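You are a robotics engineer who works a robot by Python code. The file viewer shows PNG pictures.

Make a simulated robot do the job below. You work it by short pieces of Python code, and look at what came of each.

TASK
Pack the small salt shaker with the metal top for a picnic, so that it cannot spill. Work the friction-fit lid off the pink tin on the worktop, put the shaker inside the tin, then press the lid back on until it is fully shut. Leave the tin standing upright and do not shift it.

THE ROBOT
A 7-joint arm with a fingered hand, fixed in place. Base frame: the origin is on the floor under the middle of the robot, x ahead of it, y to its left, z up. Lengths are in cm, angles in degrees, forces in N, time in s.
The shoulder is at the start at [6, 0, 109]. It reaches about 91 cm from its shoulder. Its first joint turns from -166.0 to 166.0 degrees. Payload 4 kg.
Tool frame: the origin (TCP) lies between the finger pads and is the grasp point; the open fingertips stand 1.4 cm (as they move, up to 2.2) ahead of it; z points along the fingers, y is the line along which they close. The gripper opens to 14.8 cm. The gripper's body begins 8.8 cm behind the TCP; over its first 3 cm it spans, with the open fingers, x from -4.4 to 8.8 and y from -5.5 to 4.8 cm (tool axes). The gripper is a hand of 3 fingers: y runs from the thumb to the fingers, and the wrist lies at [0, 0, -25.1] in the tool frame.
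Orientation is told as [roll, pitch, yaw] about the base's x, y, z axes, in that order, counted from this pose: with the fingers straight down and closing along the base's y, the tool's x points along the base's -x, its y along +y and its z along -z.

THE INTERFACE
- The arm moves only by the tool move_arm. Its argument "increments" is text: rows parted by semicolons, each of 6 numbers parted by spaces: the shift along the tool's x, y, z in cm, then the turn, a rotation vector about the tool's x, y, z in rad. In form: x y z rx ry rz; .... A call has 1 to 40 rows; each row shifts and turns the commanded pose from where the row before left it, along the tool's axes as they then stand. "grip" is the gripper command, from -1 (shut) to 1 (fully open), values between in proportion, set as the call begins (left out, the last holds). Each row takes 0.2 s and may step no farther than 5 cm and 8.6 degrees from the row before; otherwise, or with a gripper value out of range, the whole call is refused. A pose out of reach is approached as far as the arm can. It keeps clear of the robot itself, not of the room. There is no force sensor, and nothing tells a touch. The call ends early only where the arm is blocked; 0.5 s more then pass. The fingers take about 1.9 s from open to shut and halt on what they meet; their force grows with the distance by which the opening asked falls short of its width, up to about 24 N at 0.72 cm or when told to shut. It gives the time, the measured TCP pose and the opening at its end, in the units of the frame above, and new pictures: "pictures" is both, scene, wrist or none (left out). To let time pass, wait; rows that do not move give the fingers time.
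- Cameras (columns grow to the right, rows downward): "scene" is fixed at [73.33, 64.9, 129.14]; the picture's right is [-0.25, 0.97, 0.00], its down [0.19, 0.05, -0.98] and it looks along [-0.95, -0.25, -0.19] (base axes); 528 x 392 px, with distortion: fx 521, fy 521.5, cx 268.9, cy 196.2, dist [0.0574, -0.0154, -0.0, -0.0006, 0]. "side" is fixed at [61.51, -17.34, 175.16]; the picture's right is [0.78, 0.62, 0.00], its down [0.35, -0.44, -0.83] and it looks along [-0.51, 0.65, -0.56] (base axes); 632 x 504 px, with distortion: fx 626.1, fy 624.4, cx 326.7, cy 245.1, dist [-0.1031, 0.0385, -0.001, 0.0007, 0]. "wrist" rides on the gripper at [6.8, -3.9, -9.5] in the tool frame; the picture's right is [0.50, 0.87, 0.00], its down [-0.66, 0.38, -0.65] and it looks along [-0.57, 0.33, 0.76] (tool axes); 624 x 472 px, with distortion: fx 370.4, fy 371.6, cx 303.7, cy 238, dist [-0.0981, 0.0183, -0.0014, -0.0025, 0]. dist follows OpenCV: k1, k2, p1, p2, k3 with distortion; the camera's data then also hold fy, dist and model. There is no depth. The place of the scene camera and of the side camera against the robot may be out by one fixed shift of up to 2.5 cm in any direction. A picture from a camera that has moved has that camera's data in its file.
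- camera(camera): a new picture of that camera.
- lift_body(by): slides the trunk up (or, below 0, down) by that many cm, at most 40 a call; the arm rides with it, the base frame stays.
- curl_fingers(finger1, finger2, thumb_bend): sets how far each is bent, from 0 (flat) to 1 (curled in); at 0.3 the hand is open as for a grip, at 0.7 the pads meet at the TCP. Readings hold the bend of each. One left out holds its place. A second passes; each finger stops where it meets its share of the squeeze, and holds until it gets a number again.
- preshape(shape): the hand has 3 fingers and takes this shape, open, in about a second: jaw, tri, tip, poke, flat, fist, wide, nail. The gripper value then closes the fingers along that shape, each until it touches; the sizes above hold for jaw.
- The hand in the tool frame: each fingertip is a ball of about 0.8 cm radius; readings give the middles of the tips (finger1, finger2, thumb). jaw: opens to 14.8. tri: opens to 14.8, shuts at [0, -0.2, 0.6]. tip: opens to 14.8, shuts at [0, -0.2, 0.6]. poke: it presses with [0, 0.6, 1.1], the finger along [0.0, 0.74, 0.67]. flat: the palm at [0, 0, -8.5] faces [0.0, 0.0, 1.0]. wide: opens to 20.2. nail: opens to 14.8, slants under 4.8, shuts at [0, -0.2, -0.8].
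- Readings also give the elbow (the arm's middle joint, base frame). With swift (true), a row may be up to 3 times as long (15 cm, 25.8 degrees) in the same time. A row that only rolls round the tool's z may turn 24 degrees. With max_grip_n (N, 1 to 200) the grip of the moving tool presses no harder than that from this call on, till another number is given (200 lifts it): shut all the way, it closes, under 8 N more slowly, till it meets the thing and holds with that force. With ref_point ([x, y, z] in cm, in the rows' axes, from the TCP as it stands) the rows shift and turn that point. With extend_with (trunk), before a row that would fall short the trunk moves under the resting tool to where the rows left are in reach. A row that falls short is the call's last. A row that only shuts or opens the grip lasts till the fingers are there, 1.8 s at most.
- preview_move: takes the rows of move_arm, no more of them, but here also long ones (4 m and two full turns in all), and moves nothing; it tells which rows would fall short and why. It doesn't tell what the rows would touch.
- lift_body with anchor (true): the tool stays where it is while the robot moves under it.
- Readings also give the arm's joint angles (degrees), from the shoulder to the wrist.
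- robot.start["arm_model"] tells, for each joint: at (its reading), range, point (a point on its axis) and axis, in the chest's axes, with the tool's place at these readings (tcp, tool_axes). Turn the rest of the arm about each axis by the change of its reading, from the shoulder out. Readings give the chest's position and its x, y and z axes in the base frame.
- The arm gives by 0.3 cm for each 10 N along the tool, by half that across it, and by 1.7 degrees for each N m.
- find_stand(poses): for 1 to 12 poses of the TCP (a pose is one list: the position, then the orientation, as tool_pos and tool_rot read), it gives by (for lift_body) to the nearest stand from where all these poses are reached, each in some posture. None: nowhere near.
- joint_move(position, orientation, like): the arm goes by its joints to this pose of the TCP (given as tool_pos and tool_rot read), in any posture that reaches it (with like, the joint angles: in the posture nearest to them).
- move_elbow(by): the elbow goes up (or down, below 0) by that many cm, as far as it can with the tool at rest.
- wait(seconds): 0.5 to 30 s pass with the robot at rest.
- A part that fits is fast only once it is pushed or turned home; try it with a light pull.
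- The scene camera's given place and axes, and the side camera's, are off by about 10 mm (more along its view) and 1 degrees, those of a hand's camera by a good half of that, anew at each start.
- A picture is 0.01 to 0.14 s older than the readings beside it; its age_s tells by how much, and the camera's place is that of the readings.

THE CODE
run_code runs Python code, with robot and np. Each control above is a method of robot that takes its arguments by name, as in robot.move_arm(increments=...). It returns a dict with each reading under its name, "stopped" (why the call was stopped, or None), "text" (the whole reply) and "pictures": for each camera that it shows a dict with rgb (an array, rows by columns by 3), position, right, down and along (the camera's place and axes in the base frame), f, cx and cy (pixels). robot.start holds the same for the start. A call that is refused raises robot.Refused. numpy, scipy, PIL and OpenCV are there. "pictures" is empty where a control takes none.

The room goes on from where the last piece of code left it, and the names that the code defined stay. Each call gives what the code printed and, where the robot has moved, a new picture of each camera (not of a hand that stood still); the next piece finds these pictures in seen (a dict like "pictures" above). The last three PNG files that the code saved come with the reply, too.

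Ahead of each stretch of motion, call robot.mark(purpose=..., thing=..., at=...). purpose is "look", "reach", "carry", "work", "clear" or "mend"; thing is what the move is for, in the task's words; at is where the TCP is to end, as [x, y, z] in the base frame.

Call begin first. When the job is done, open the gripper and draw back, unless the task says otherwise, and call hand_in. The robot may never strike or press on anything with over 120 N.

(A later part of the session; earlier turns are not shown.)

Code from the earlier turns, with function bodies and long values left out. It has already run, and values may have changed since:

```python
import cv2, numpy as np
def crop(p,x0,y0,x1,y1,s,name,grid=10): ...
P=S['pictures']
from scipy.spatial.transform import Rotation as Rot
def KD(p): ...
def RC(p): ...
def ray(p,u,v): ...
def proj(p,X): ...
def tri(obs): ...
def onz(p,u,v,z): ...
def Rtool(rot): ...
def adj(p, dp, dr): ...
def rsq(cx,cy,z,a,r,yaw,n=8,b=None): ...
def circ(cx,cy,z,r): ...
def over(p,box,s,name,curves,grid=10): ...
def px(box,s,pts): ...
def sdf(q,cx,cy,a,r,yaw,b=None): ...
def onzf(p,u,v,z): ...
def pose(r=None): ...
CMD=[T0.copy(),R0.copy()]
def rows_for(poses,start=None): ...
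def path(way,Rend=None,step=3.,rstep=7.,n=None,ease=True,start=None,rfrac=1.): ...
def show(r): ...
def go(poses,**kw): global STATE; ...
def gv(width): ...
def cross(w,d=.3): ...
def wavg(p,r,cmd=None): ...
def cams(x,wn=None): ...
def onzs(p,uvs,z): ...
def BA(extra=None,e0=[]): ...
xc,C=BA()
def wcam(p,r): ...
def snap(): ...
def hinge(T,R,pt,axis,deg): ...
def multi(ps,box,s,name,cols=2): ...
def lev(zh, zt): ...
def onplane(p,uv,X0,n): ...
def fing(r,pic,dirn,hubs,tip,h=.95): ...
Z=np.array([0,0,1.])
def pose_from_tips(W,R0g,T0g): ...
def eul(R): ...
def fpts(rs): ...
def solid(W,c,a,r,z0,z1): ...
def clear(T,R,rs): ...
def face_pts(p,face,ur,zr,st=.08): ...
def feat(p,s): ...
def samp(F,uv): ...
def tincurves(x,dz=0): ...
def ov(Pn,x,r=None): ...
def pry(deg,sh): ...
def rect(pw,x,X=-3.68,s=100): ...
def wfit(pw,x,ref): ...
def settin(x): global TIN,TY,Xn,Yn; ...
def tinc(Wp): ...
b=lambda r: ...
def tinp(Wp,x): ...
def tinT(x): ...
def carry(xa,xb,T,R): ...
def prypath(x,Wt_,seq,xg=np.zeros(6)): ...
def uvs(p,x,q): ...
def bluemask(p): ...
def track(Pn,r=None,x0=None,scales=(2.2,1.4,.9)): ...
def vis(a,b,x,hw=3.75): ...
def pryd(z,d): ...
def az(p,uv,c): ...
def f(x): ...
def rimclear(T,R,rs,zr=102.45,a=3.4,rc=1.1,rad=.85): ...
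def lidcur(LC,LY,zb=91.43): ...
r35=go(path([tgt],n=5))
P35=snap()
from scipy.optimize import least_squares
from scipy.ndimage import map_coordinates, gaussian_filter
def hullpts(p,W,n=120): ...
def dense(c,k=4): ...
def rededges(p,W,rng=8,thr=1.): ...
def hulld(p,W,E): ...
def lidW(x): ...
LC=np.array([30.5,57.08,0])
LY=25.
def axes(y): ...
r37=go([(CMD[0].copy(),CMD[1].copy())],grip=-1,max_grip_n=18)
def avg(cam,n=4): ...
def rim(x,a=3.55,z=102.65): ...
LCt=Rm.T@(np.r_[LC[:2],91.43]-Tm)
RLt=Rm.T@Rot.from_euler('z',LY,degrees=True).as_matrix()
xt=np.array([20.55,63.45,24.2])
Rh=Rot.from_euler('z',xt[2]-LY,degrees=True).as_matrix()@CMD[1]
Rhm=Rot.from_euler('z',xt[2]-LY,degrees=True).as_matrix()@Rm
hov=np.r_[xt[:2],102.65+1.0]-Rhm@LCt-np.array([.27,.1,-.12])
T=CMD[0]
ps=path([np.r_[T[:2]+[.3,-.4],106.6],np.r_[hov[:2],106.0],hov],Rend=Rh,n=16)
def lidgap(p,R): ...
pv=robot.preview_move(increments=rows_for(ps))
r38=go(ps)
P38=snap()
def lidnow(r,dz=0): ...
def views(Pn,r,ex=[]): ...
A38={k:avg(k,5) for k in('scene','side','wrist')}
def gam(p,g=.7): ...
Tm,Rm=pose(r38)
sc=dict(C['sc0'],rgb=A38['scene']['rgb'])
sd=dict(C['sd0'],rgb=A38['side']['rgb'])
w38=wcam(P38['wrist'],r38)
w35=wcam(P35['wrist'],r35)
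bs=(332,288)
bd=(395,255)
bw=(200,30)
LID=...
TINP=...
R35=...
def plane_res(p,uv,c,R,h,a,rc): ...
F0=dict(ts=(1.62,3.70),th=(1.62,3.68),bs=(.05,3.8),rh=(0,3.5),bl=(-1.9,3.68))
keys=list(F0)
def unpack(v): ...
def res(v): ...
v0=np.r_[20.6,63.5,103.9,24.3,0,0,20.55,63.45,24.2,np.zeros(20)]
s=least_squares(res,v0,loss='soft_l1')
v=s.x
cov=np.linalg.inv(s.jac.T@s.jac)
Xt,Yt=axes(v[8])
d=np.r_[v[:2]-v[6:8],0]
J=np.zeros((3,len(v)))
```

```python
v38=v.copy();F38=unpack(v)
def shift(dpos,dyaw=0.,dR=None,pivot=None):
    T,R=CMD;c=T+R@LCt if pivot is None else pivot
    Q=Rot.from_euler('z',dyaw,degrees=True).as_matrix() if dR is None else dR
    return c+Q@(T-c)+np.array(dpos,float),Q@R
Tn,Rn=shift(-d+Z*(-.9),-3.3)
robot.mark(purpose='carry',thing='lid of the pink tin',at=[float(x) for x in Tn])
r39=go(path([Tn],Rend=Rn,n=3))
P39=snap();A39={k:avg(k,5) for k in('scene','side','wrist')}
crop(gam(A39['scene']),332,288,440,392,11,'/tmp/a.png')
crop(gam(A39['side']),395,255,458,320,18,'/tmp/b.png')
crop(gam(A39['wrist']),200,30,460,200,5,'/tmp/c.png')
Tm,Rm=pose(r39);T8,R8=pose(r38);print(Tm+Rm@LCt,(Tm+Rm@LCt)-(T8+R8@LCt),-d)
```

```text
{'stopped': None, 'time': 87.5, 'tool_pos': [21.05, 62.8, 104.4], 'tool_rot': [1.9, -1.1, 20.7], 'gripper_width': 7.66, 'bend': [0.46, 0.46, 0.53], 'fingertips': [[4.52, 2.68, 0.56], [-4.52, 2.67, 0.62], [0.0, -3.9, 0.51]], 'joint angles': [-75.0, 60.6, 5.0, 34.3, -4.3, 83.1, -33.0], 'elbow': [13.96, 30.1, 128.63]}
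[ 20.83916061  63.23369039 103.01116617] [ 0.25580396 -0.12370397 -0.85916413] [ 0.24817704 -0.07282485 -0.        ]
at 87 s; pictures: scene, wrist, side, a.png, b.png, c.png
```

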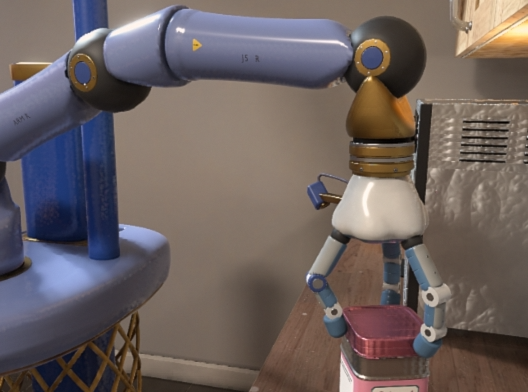

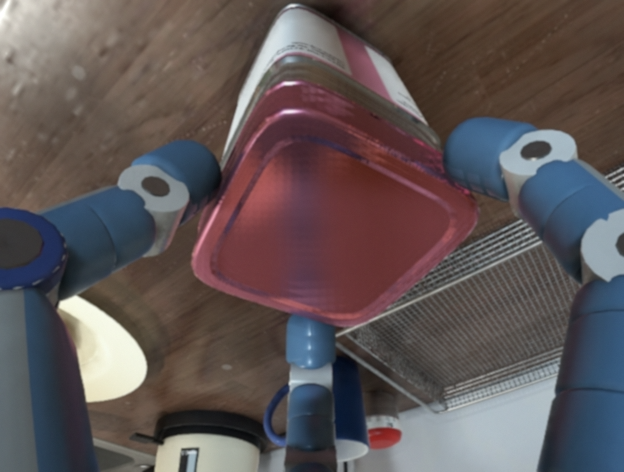

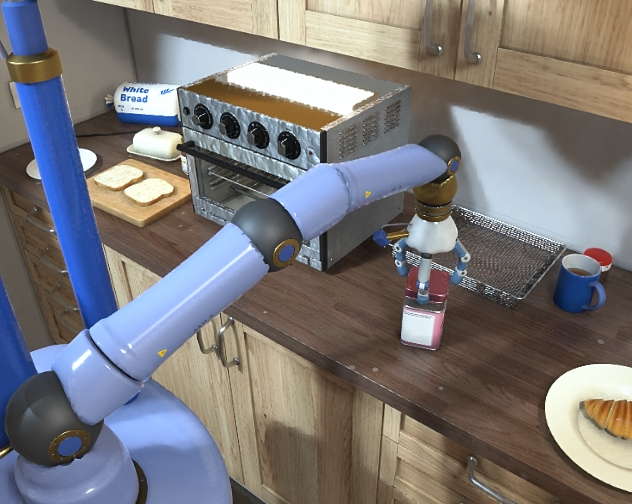

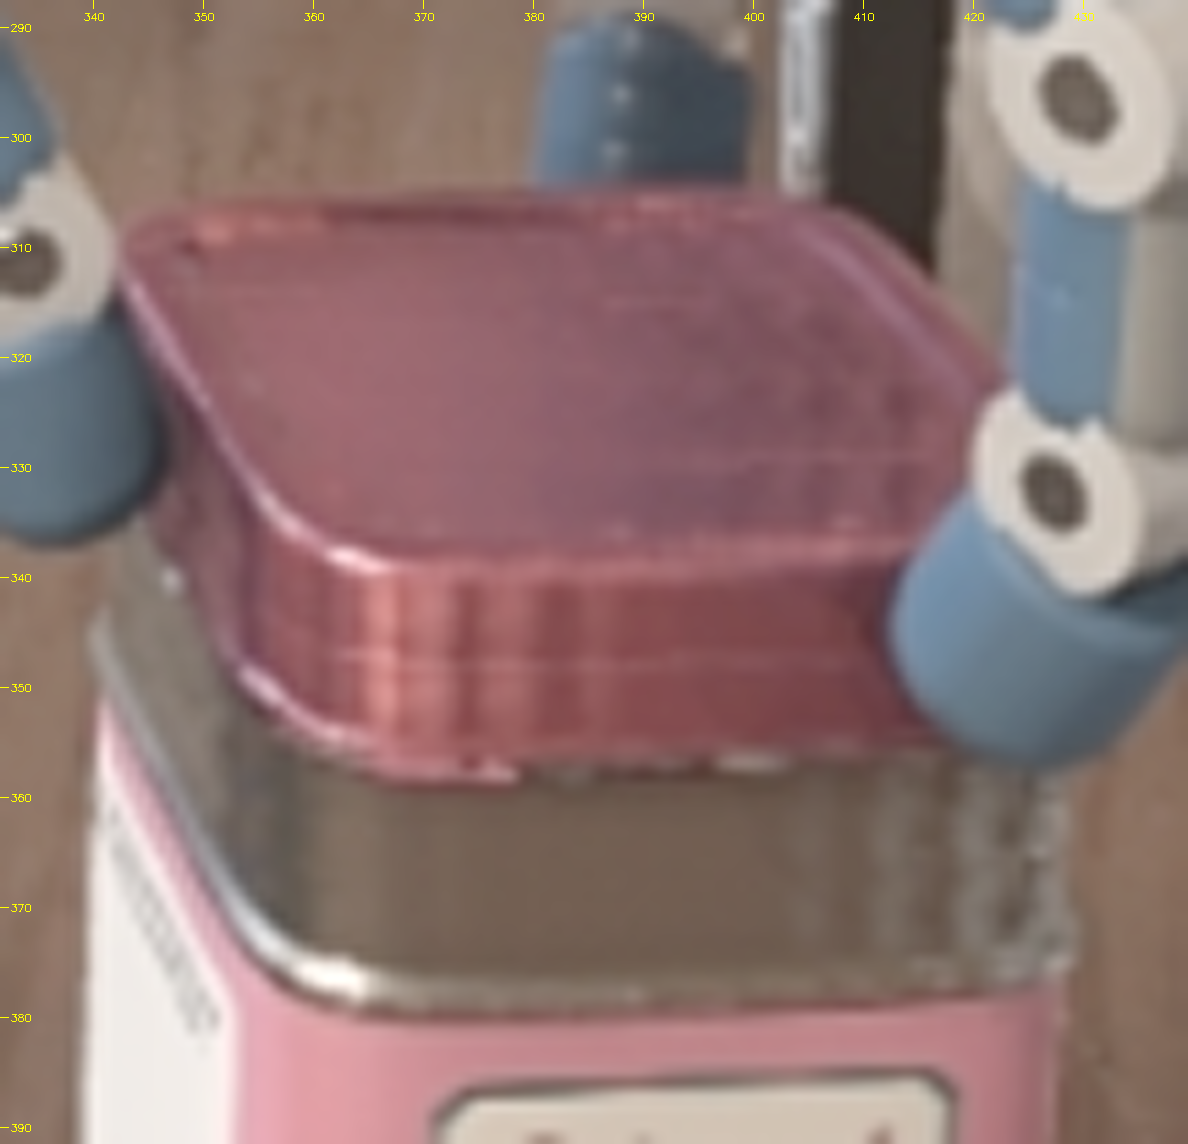

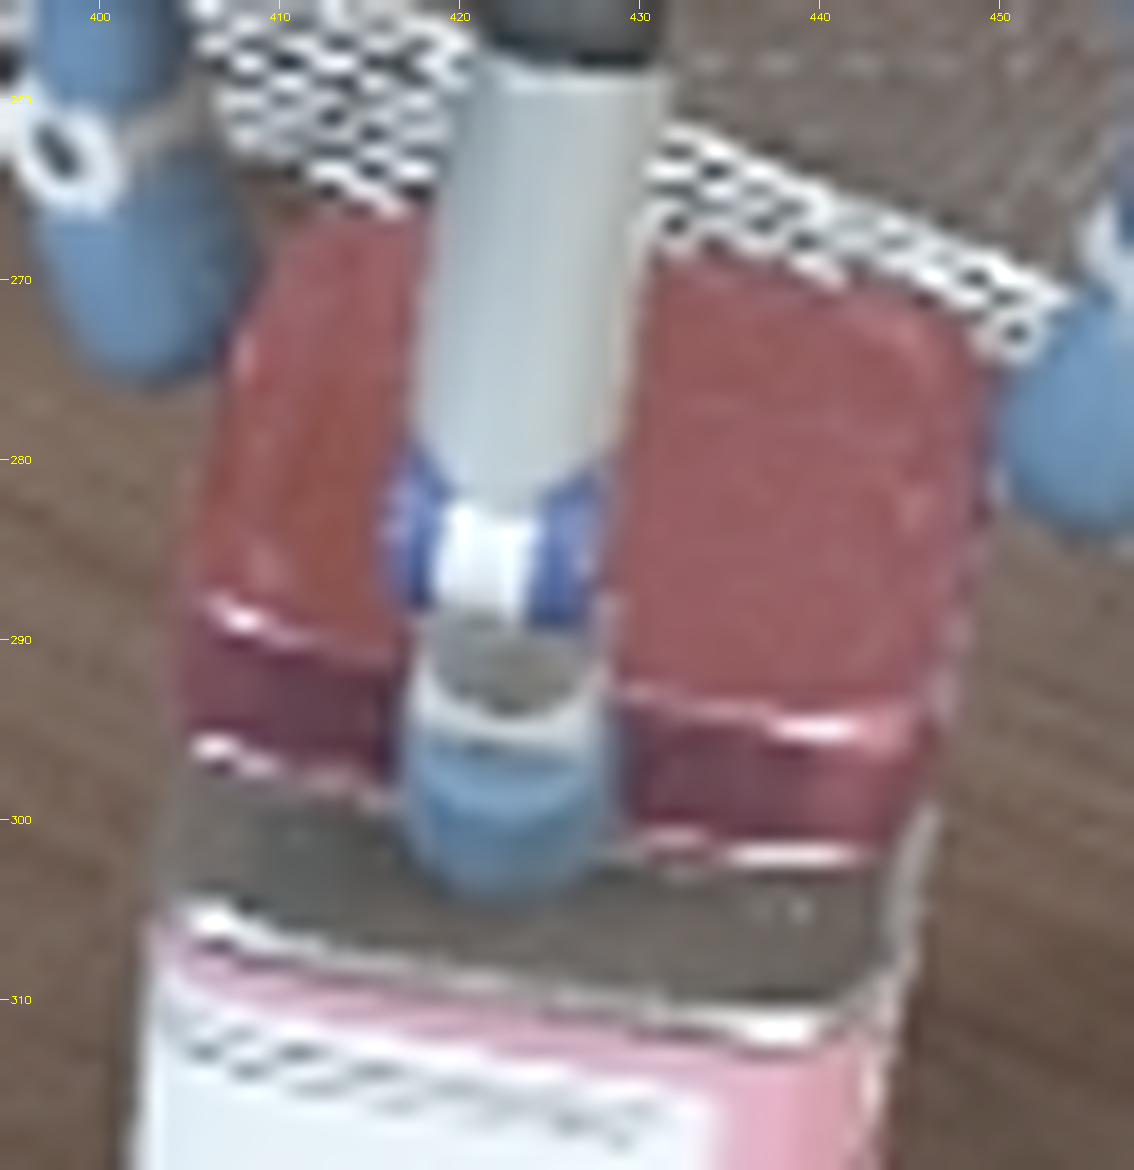

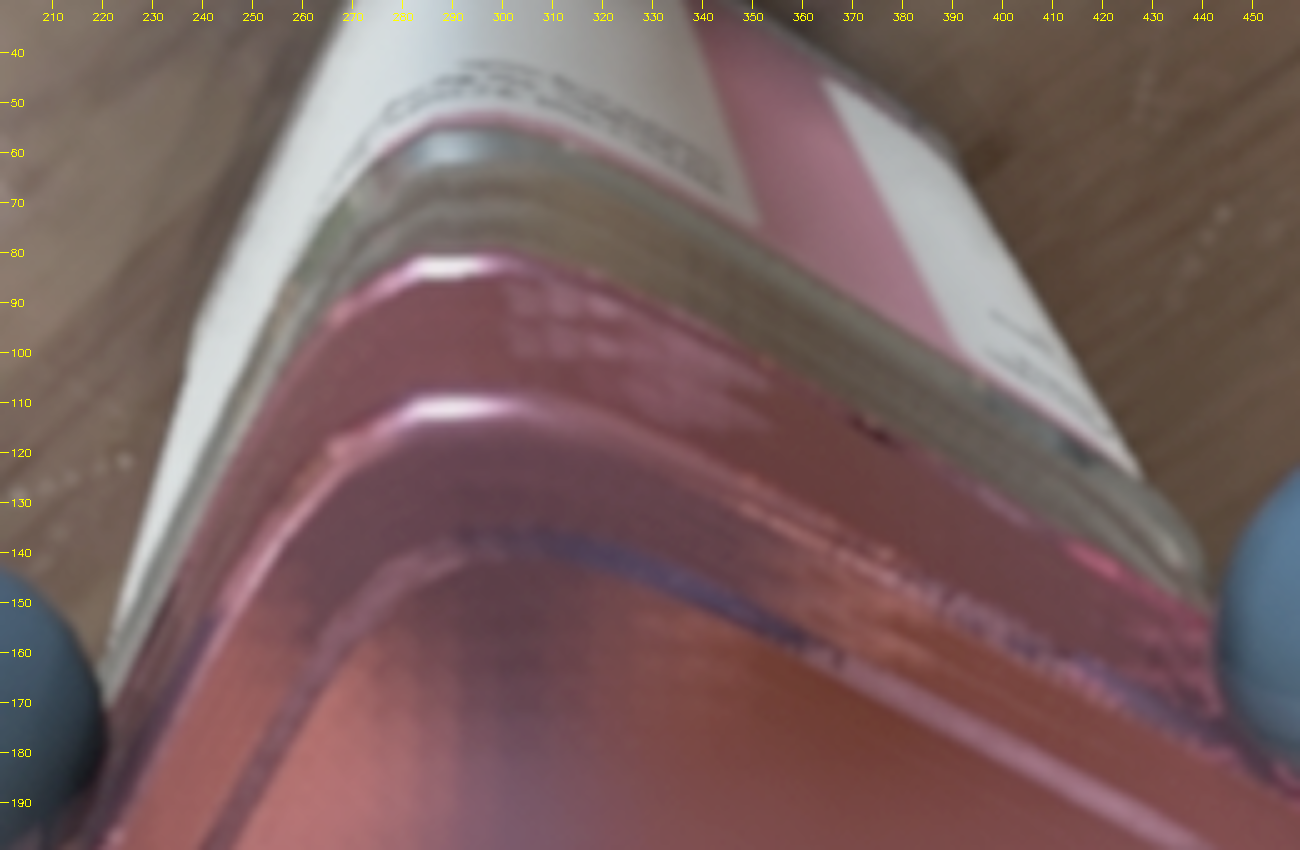

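```python
w38_=w38;LID38,TINP38=LID,TINP
w38=w39=wcam(P39['wrist'],r39)
LID=[(sc,px(bs,11,[(130,232),(200,207),(300,199),(450,191),(600,186),(750,188),(830,205),(890,245),(950,305),(1000,360)]),'ts'),
 (sc,px(bs,11,[(230,672),(280,722),(330,757),(600,765),(700,762),(850,750)]),'bs'),
 (sc,px(bs,11,[(135,295),(175,365),(215,430),(260,495),(300,535),(345,557),(400,570),(550,570),(700,558),(850,545)]),'th'),
 (sd,px(bd,18,[(235,345),(200,480),(185,570),(380,210),(700,262),(870,297),(985,380),(985,520),(965,640)]),'ts'),
 (sd,px(bd,18,[(350,800),(720,868),(850,870)]),'bs'),
 (sd,px(bd,18,[(240,617),(320,650),(660,698),(820,727)]),'th'),
 (w39,px(bw,5,[(140,635),(190,530),(245,425),(290,358),(350,298),(410,259),(470,250),(540,260),(620,288),(720,338),(850,408),(980,482),(1100,545)]),'bs'),
 (w39,px(bw,5,[(230,595),(280,512),(350,442),(420,408),(500,405),(620,433),(800,530)]),'th'),
 (w39,np.array(LID38[-1][1])+[1.5,0],'ts')]
TINP=[t for t in TINP38 if t[0] is not w38_]+[(w39,px(bw,5,[(130,600),(210,420),(290,272),(350,187),(410,137),(480,122),(560,135),(650,178),(780,252),(950,355),(1130,475)]),'bl')]
v0=v38.copy();v0[:4]=[20.8,63.4,103.05,21.5]
s=least_squares(lambda v:np.r_[res(v),(v[15:26]-v38[15:26])/.02],v0,loss='soft_l1');v=s.x
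print('lid',v[:6].round(2),'tin',v[6:9].round(2),'shifts',v[9:15].round(2),v[26:29].round(2))
Xt,Yt=axes(v[8]);d=np.r_[v[:2]-v[6:8],0];print('lid-tin dX,dY,dyaw',d@Xt,d@Yt,v[3]-v[8],'rms',np.sqrt(np.mean(s.fun**2)))
```

```text
lid [ 20.79  63.44 103.05  22.18   0.14   0.18] tin [20.77 63.41 21.43] shifts [-0.12 -0.03 -0.03 -0.09  0.   -0.22] [ 0.09  0.13 -0.18]
lid-tin dX,dY,dyaw 0.036006823209376385 0.025798675093028106 0.7425997907946709 rms 0.8887278160525532
at 87 s; pictures: none, as the robot has not moved
```

```python
Tn,Rn=shift(-d*.7+Z*(-.85),-.45)
robot.mark(purpose='work',thing='lid of the pink tin',at=[float(x) for x in Tn])
r40=go(path([Tn],Rend=Rn,n=3,ease=False))
print(np.array(r40['tool_pos'])-CMD[0])
P40=snap()
multi([gam(P39['scene']),gam(P40['scene'])],(325,295,445,392),6,'/tmp/a.png')
multi([gam(P39['side']),gam(P40['side'])],(392,255,462,355),8,'/tmp/b.png')
```

```text
{'stopped': None, 'time': 88.5, 'tool_pos': [21.0, 62.8, 103.45], 'tool_rot': [1.9, -1.2, 20.3], 'gripper_width': 7.67, 'bend': [0.46, 0.46, 0.53], 'fingertips': [[4.52, 2.68, 0.56], [-4.52, 2.67, 0.62], [0.0, -3.9, 0.51]], 'joint angles': [-74.9, 60.4, 4.9, 36.1, -4.2, 81.4, -32.4], 'elbow': [13.93, 30.25, 128.27]}
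[ 0.29215705 -0.01378705  0.04      ]
at 88 s; pictures: scene, wrist, side, a.png, t.png, b.png
```

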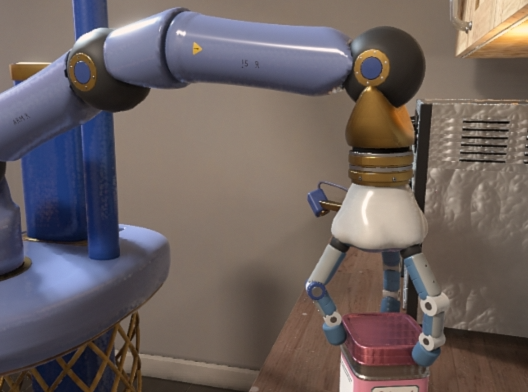

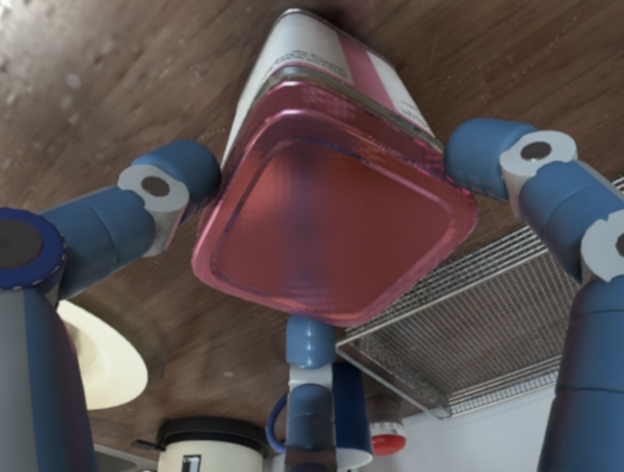

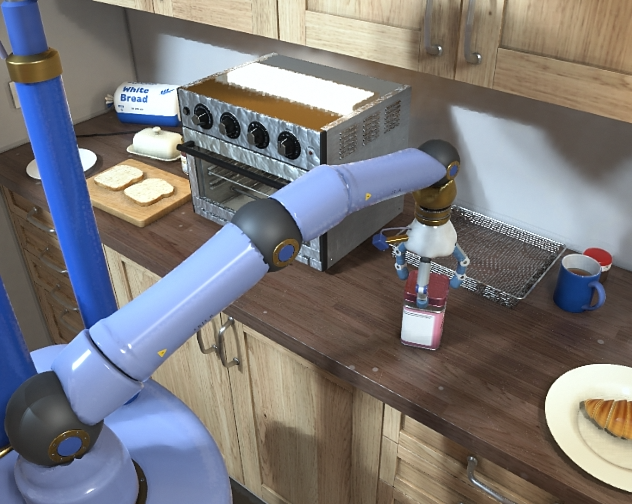

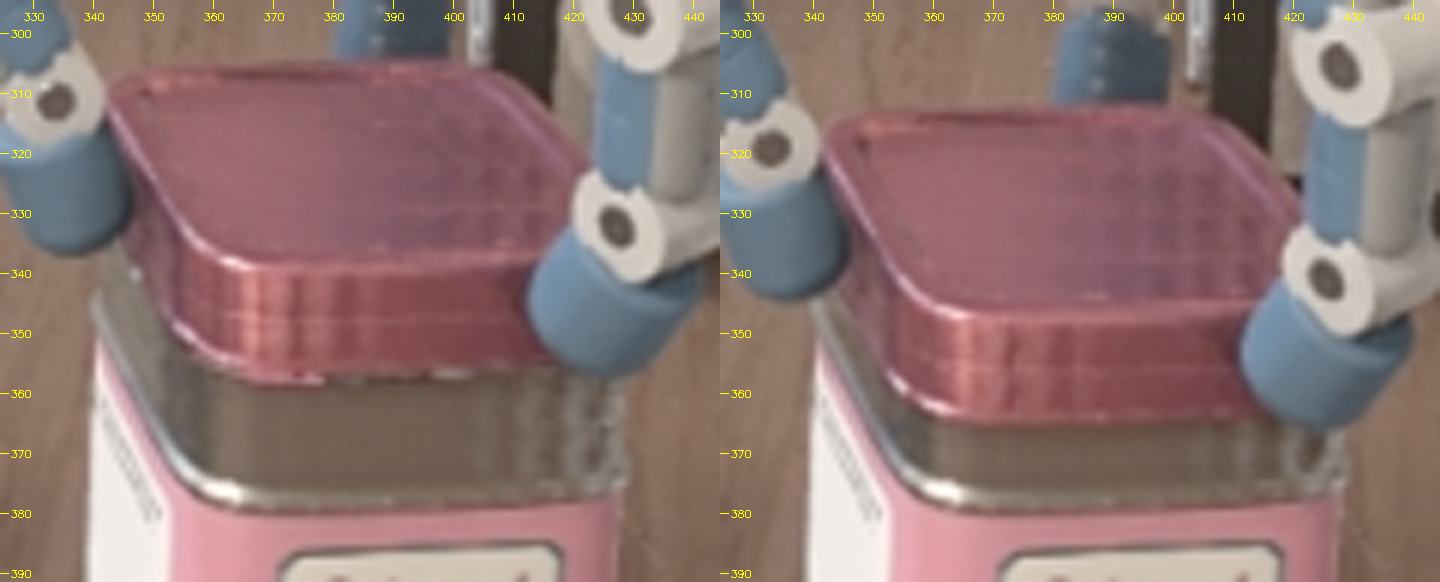

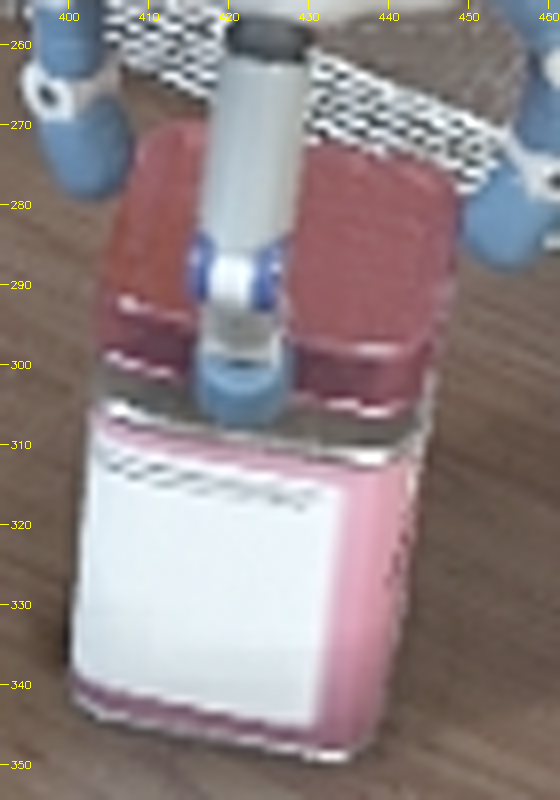

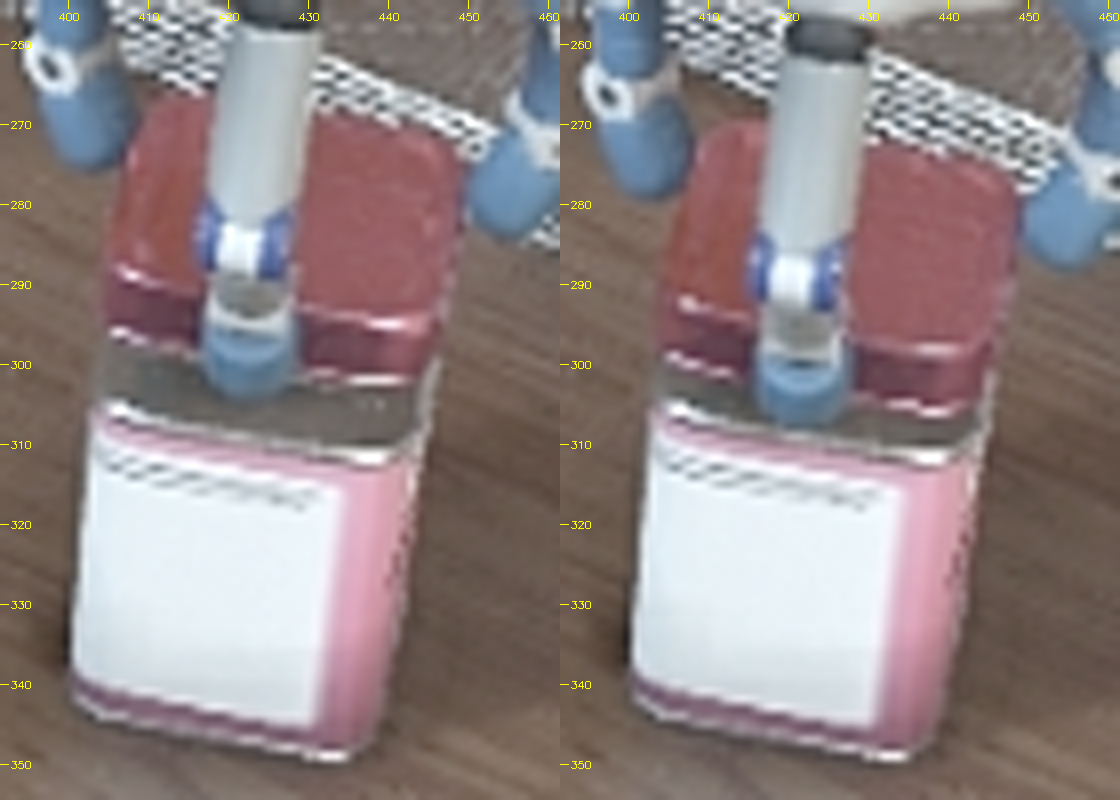

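```python
Tn=CMD[0].copy();Tn[2]=102.02
robot.mark(purpose='work',thing='lid of the pink tin',at=[float(x) for x in Tn])
ps=path([Tn],n=5,ease=False);ps+=[ps[-1]]*2
r41=go(ps,max_grip_n=24)
print(np.array(r41['tool_pos'])-CMD[0])
P41=snap();A41={k:avg(k,4) for k in('scene','side','wrist')}
crop(gam(A41['scene']),325,300,445,392,10,'/tmp/a.png')
crop(gam(P['scene']),305,295,425,387,10,'/tmp/c.png')
crop(gam(A41['side']),392,262,462,355,11,'/tmp/b.png')
```

```text
{'stopped': None, 'time': 90.2, 'tool_pos': [20.98, 62.82, 102.61], 'tool_rot': [2.1, -1.3, 20.3], 'gripper_width': 7.57, 'bend': [0.46, 0.46, 0.53], 'fingertips': [[4.52, 2.68, 0.56], [-4.52, 2.67, 0.62], [0.0, -3.9, 0.51]], 'joint angles': [-74.9, 60.3, 5.0, 38.1, -4.3, 79.3, -32.3], 'elbow': [13.86, 29.57, 128.69]}
[0.27215705 0.00621295 0.59      ]
at 90 s; pictures: scene, wrist, side, a.png, c.png, b.png
```

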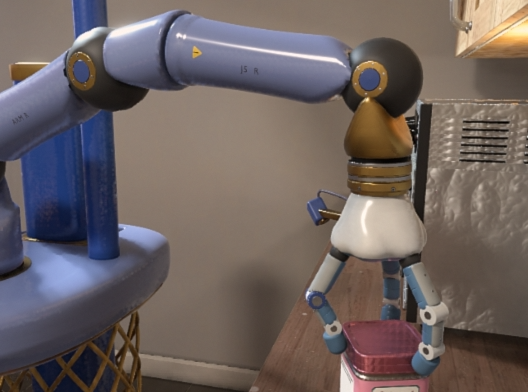

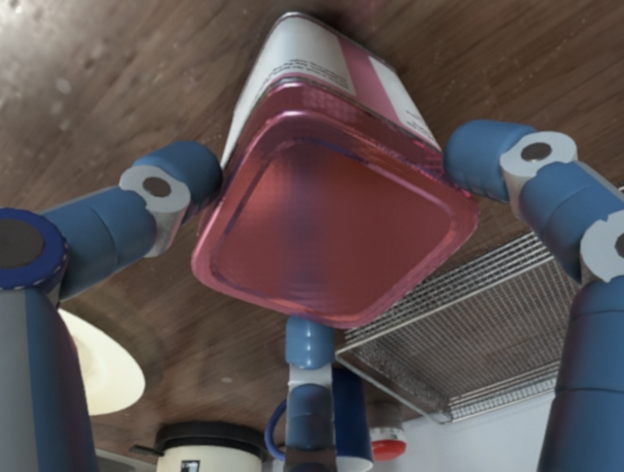

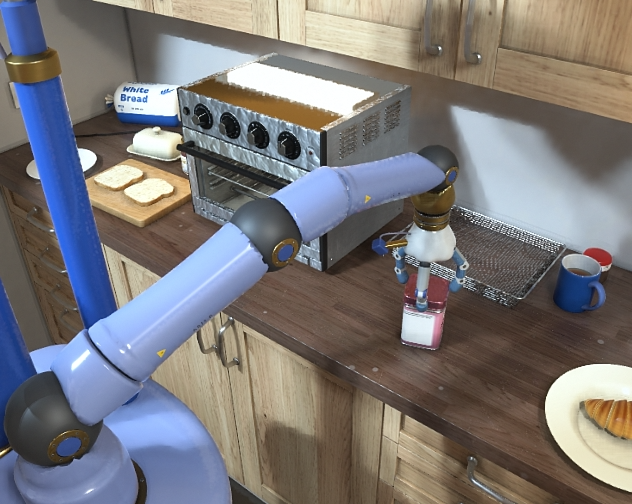

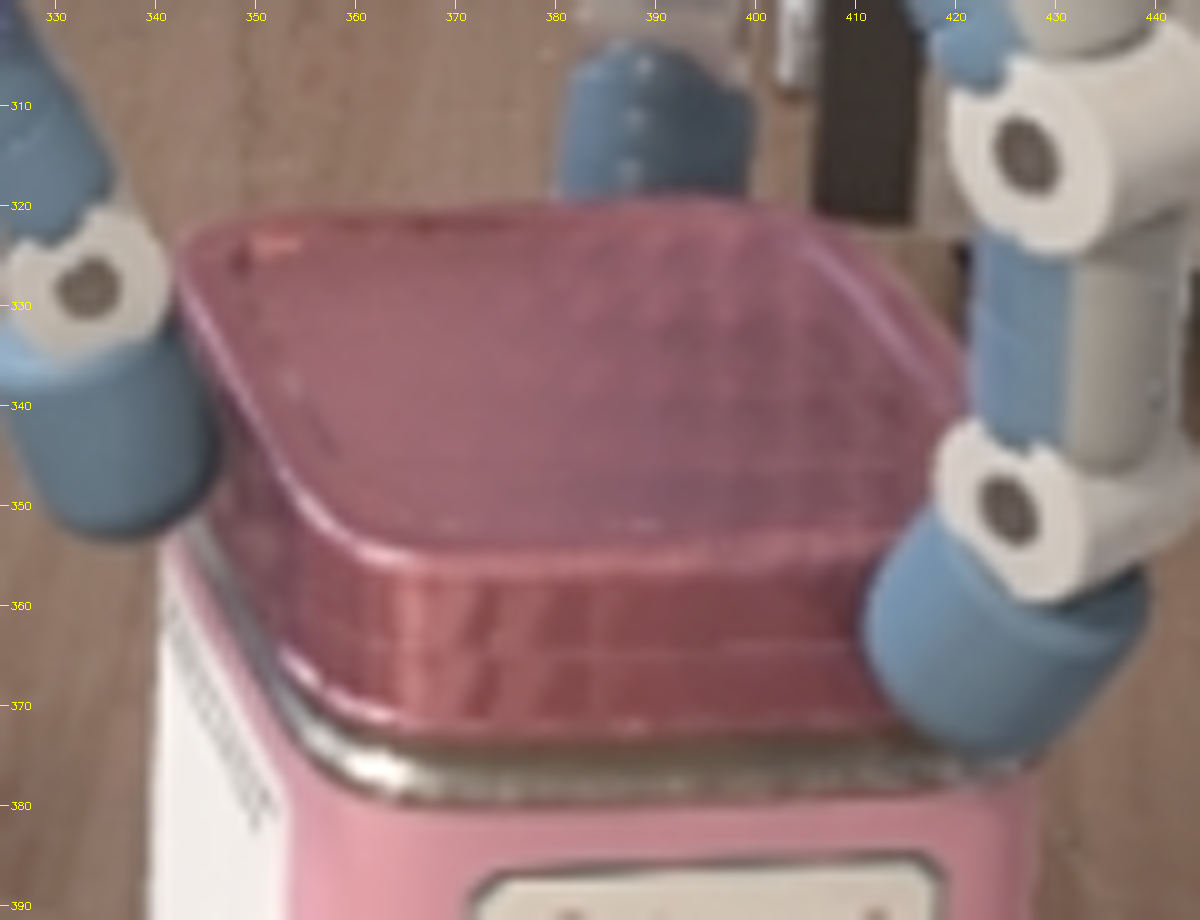

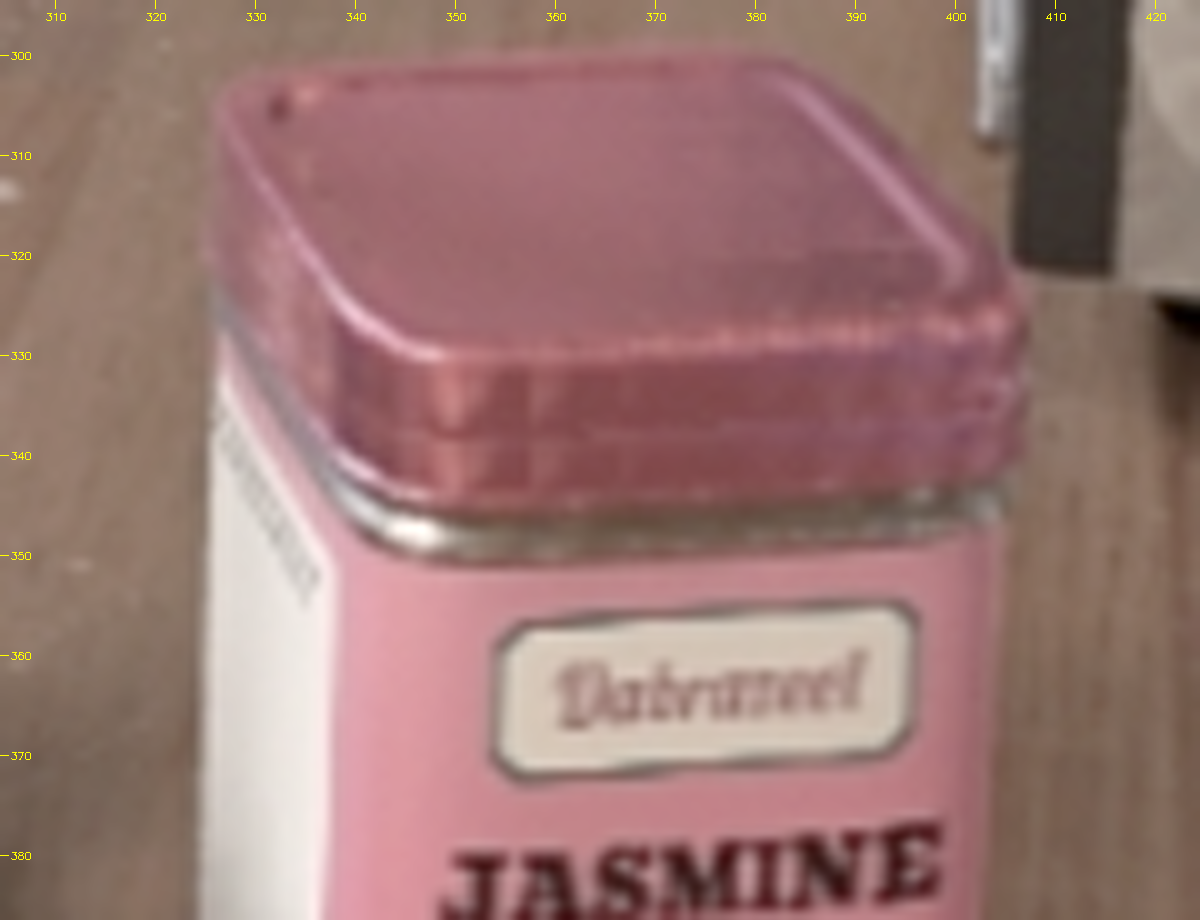

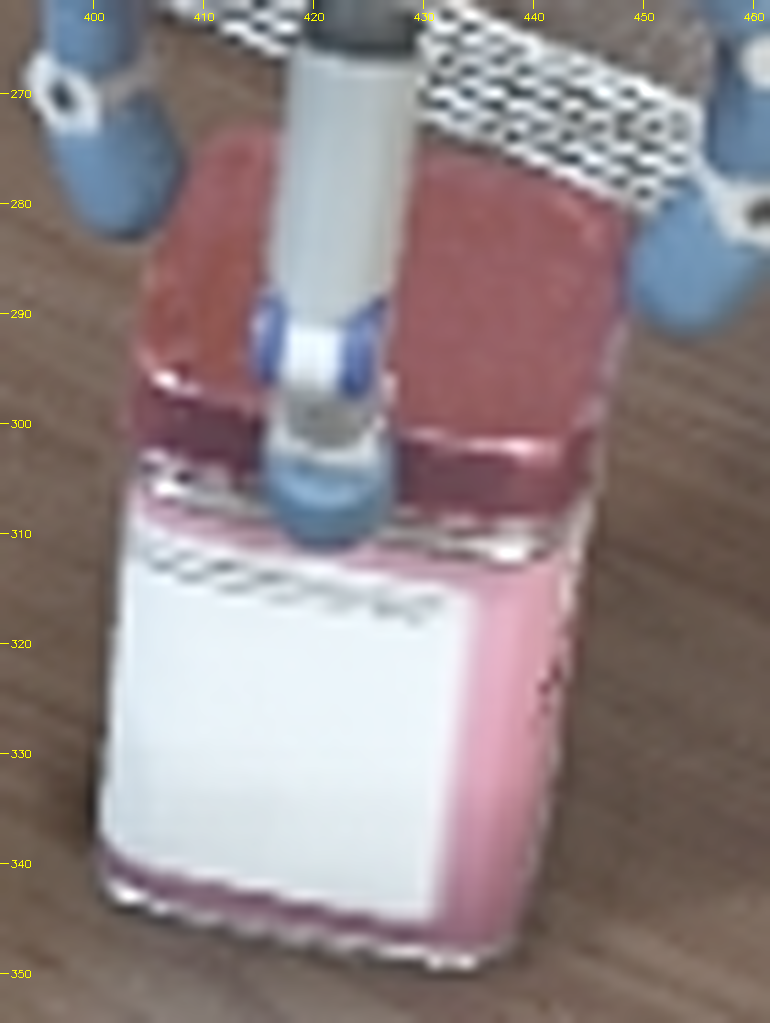

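```python
Tn=CMD[0].copy();Tn[2]=101.58
robot.mark(purpose='work',thing='lid of the pink tin',at=[float(x) for x in Tn])
ps=path([Tn],n=2,ease=False);ps+=[ps[-1]]
r42=go(ps)
print(np.array(r42['tool_pos'])-CMD[0])
P42=snap();A42={k:avg(k,4) for k in('scene','side','wrist')}
multi([gam(A41['scene']),gam(A42['scene'])],(328,312,442,392),7,'/tmp/a.png')
multi([gam(A41['side']),gam(A42['side'])],(392,262,462,355),8,'/tmp/b.png')
multi([gam(A41['wrist']),gam(A42['wrist'])],(170,0,500,350),2,'/tmp/c.png')
def prof(p,x0,x1,y0,y1,sl=-.055):
    im=p['rgb'].astype(float);ys=np.arange(y0,y1,.1);xs=np.arange(x0,x1)
    red=(im[...,0]-im[...,1])/(im.sum(2)/3+20)
    f=np.mean([map_coordinates(red,[ys+sl*(x-(x0+x1)/2),np.full(len(ys),x)],order=3) for x in xs],0)
    g=np.gradient(f);return round(ys[g.argmin()],2),round(ys[g.argmax()],2),round(ys[g.argmax()]-ys[g.argmin()],2)
print('initial',prof(P['scene'],358,388,340,355))
for n_,A in (('41',A41),('42',A42)): print(n_,prof(A['scene'],376,408,368,384))
```

```text
{'stopped': None, 'time': 91.1, 'tool_pos': [21.08, 62.68, 102.47], 'tool_rot': [2.3, -1.5, 20.1], 'gripper_width': 7.57, 'bend': [0.46, 0.46, 0.53], 'fingertips': [[4.52, 2.68, 0.56], [-4.52, 2.67, 0.62], [-0.06, -3.79, 0.51]], 'joint angles': [-74.9, 59.9, 5.0, 39.2, -4.4, 78.4, -32.2], 'elbow': [13.7, 30.35, 129.13]}
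[ 0.37215705 -0.13378705  0.89      ]
initial (np.float64(345.8), np.float64(349.4), np.float64(3.6))
41 (np.float64(374.1), np.float64(379.0), np.float64(4.9))
42 (np.float64(375.1), np.float64(379.0), np.float64(3.9))
at 91 s; pictures: scene, wrist, side, b.png, t.png, c.png
```

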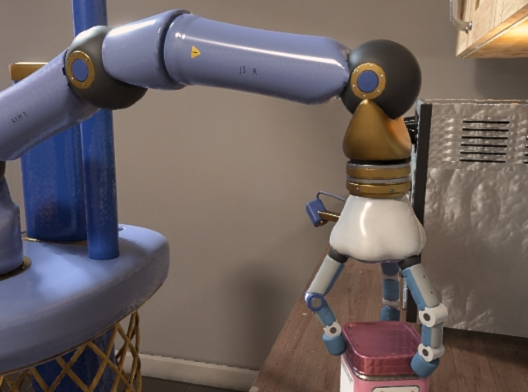

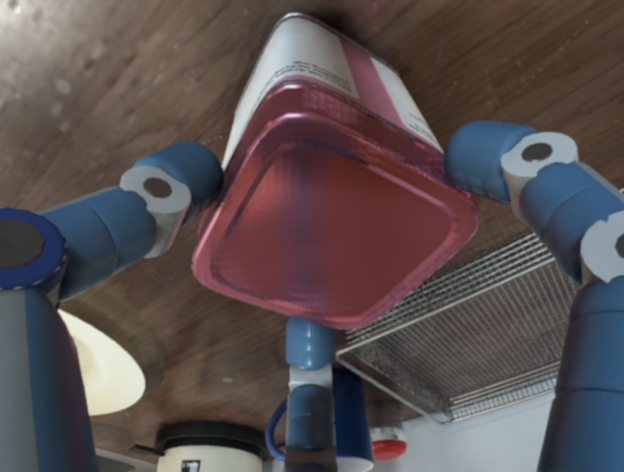

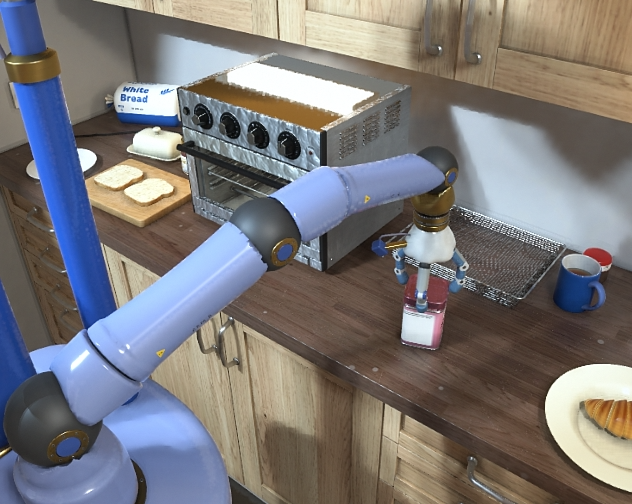

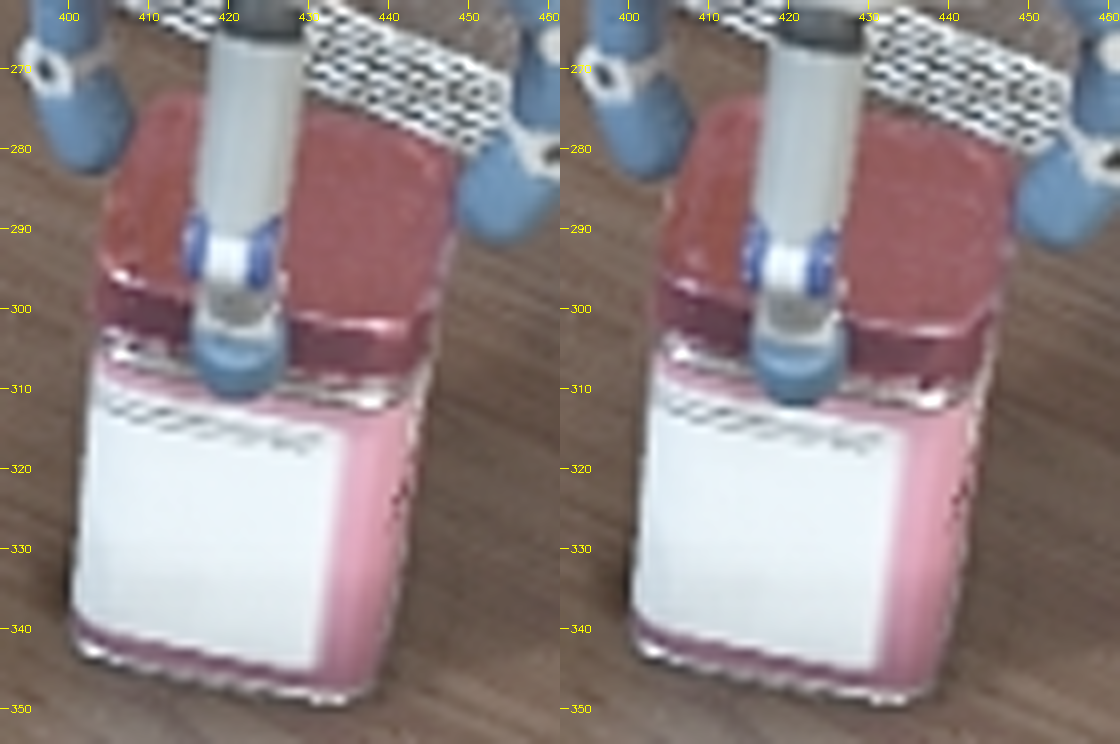

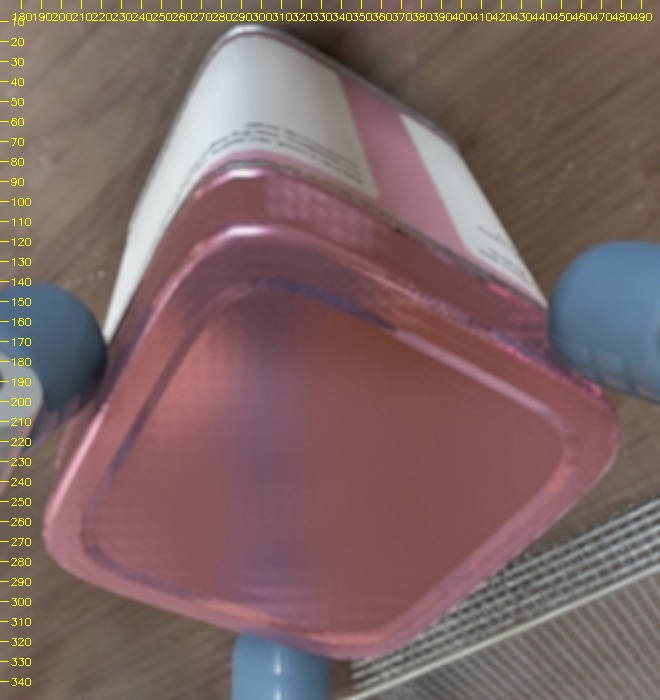

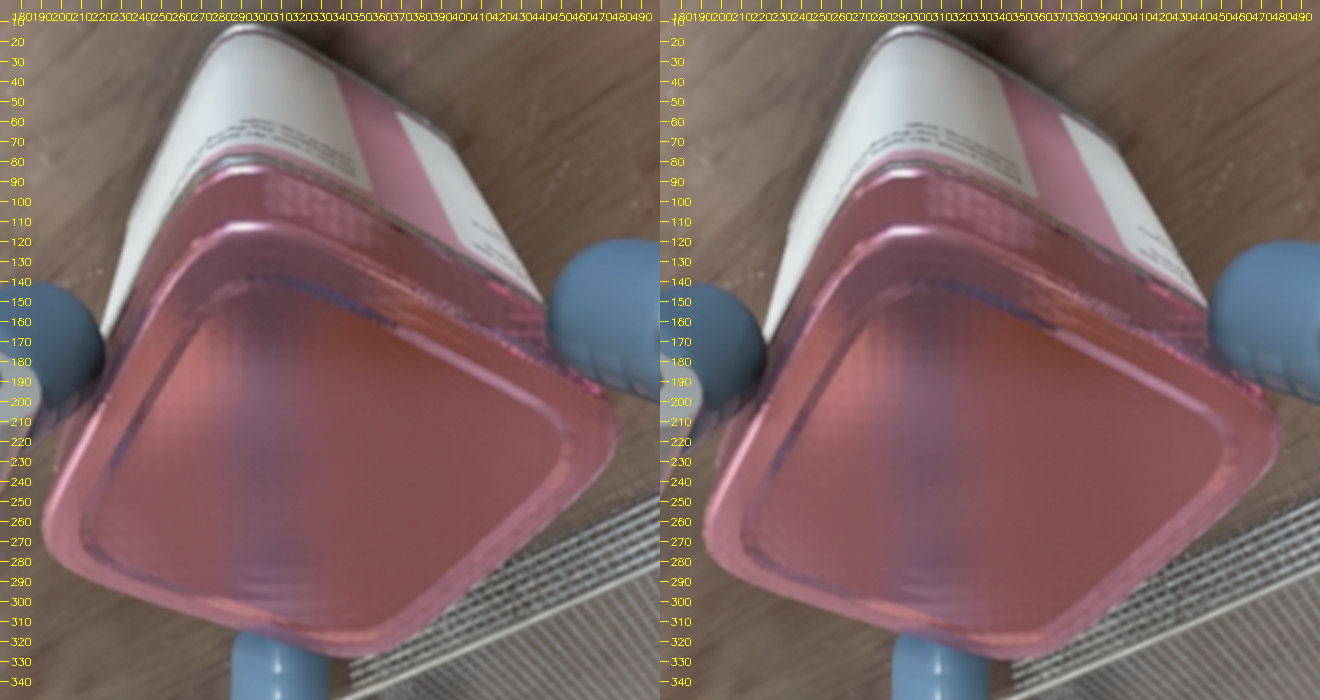

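```python
Tn=CMD[0].copy();Tn[2]=102.87
robot.mark(purpose='work',thing='lid of the pink tin',at=[float(x) for x in Tn])
r43=go(path([Tn],n=4))
print(np.array(r43['tool_pos'])-CMD[0])
P43=snap();A43={k:avg(k,4) for k in('scene','side','wrist')}
print('43',prof(A43['scene'],376,408,364,384))
multi([gam(A42['side']),gam(A43['side'])],(392,262,462,355),8,'/tmp/b.png')
multi([gam(A42['scene']),gam(A43['scene'])],(328,312,442,392),7,'/tmp/a.png')
```

```text
{'stopped': None, 'time': 92.1, 'tool_pos': [20.91, 62.8, 102.93], 'tool_rot': [1.7, -1.3, 20.1], 'gripper_width': 7.55, 'bend': [0.46, 0.46, 0.53], 'fingertips': [[4.52, 2.68, 0.56], [-4.52, 2.67, 0.62], [-0.06, -3.79, 0.51]], 'joint angles': [-75.0, 60.5, 4.9, 37.4, -4.5, 80.1, -32.2], 'elbow': [13.77, 30.15, 128.64]}
[ 0.20215705 -0.01378705  0.06      ]
43 (np.float64(374.0), np.float64(378.1), np.float64(4.1))
at 92 s; pictures: scene, wrist, side, b.png, t.png, a.png
```

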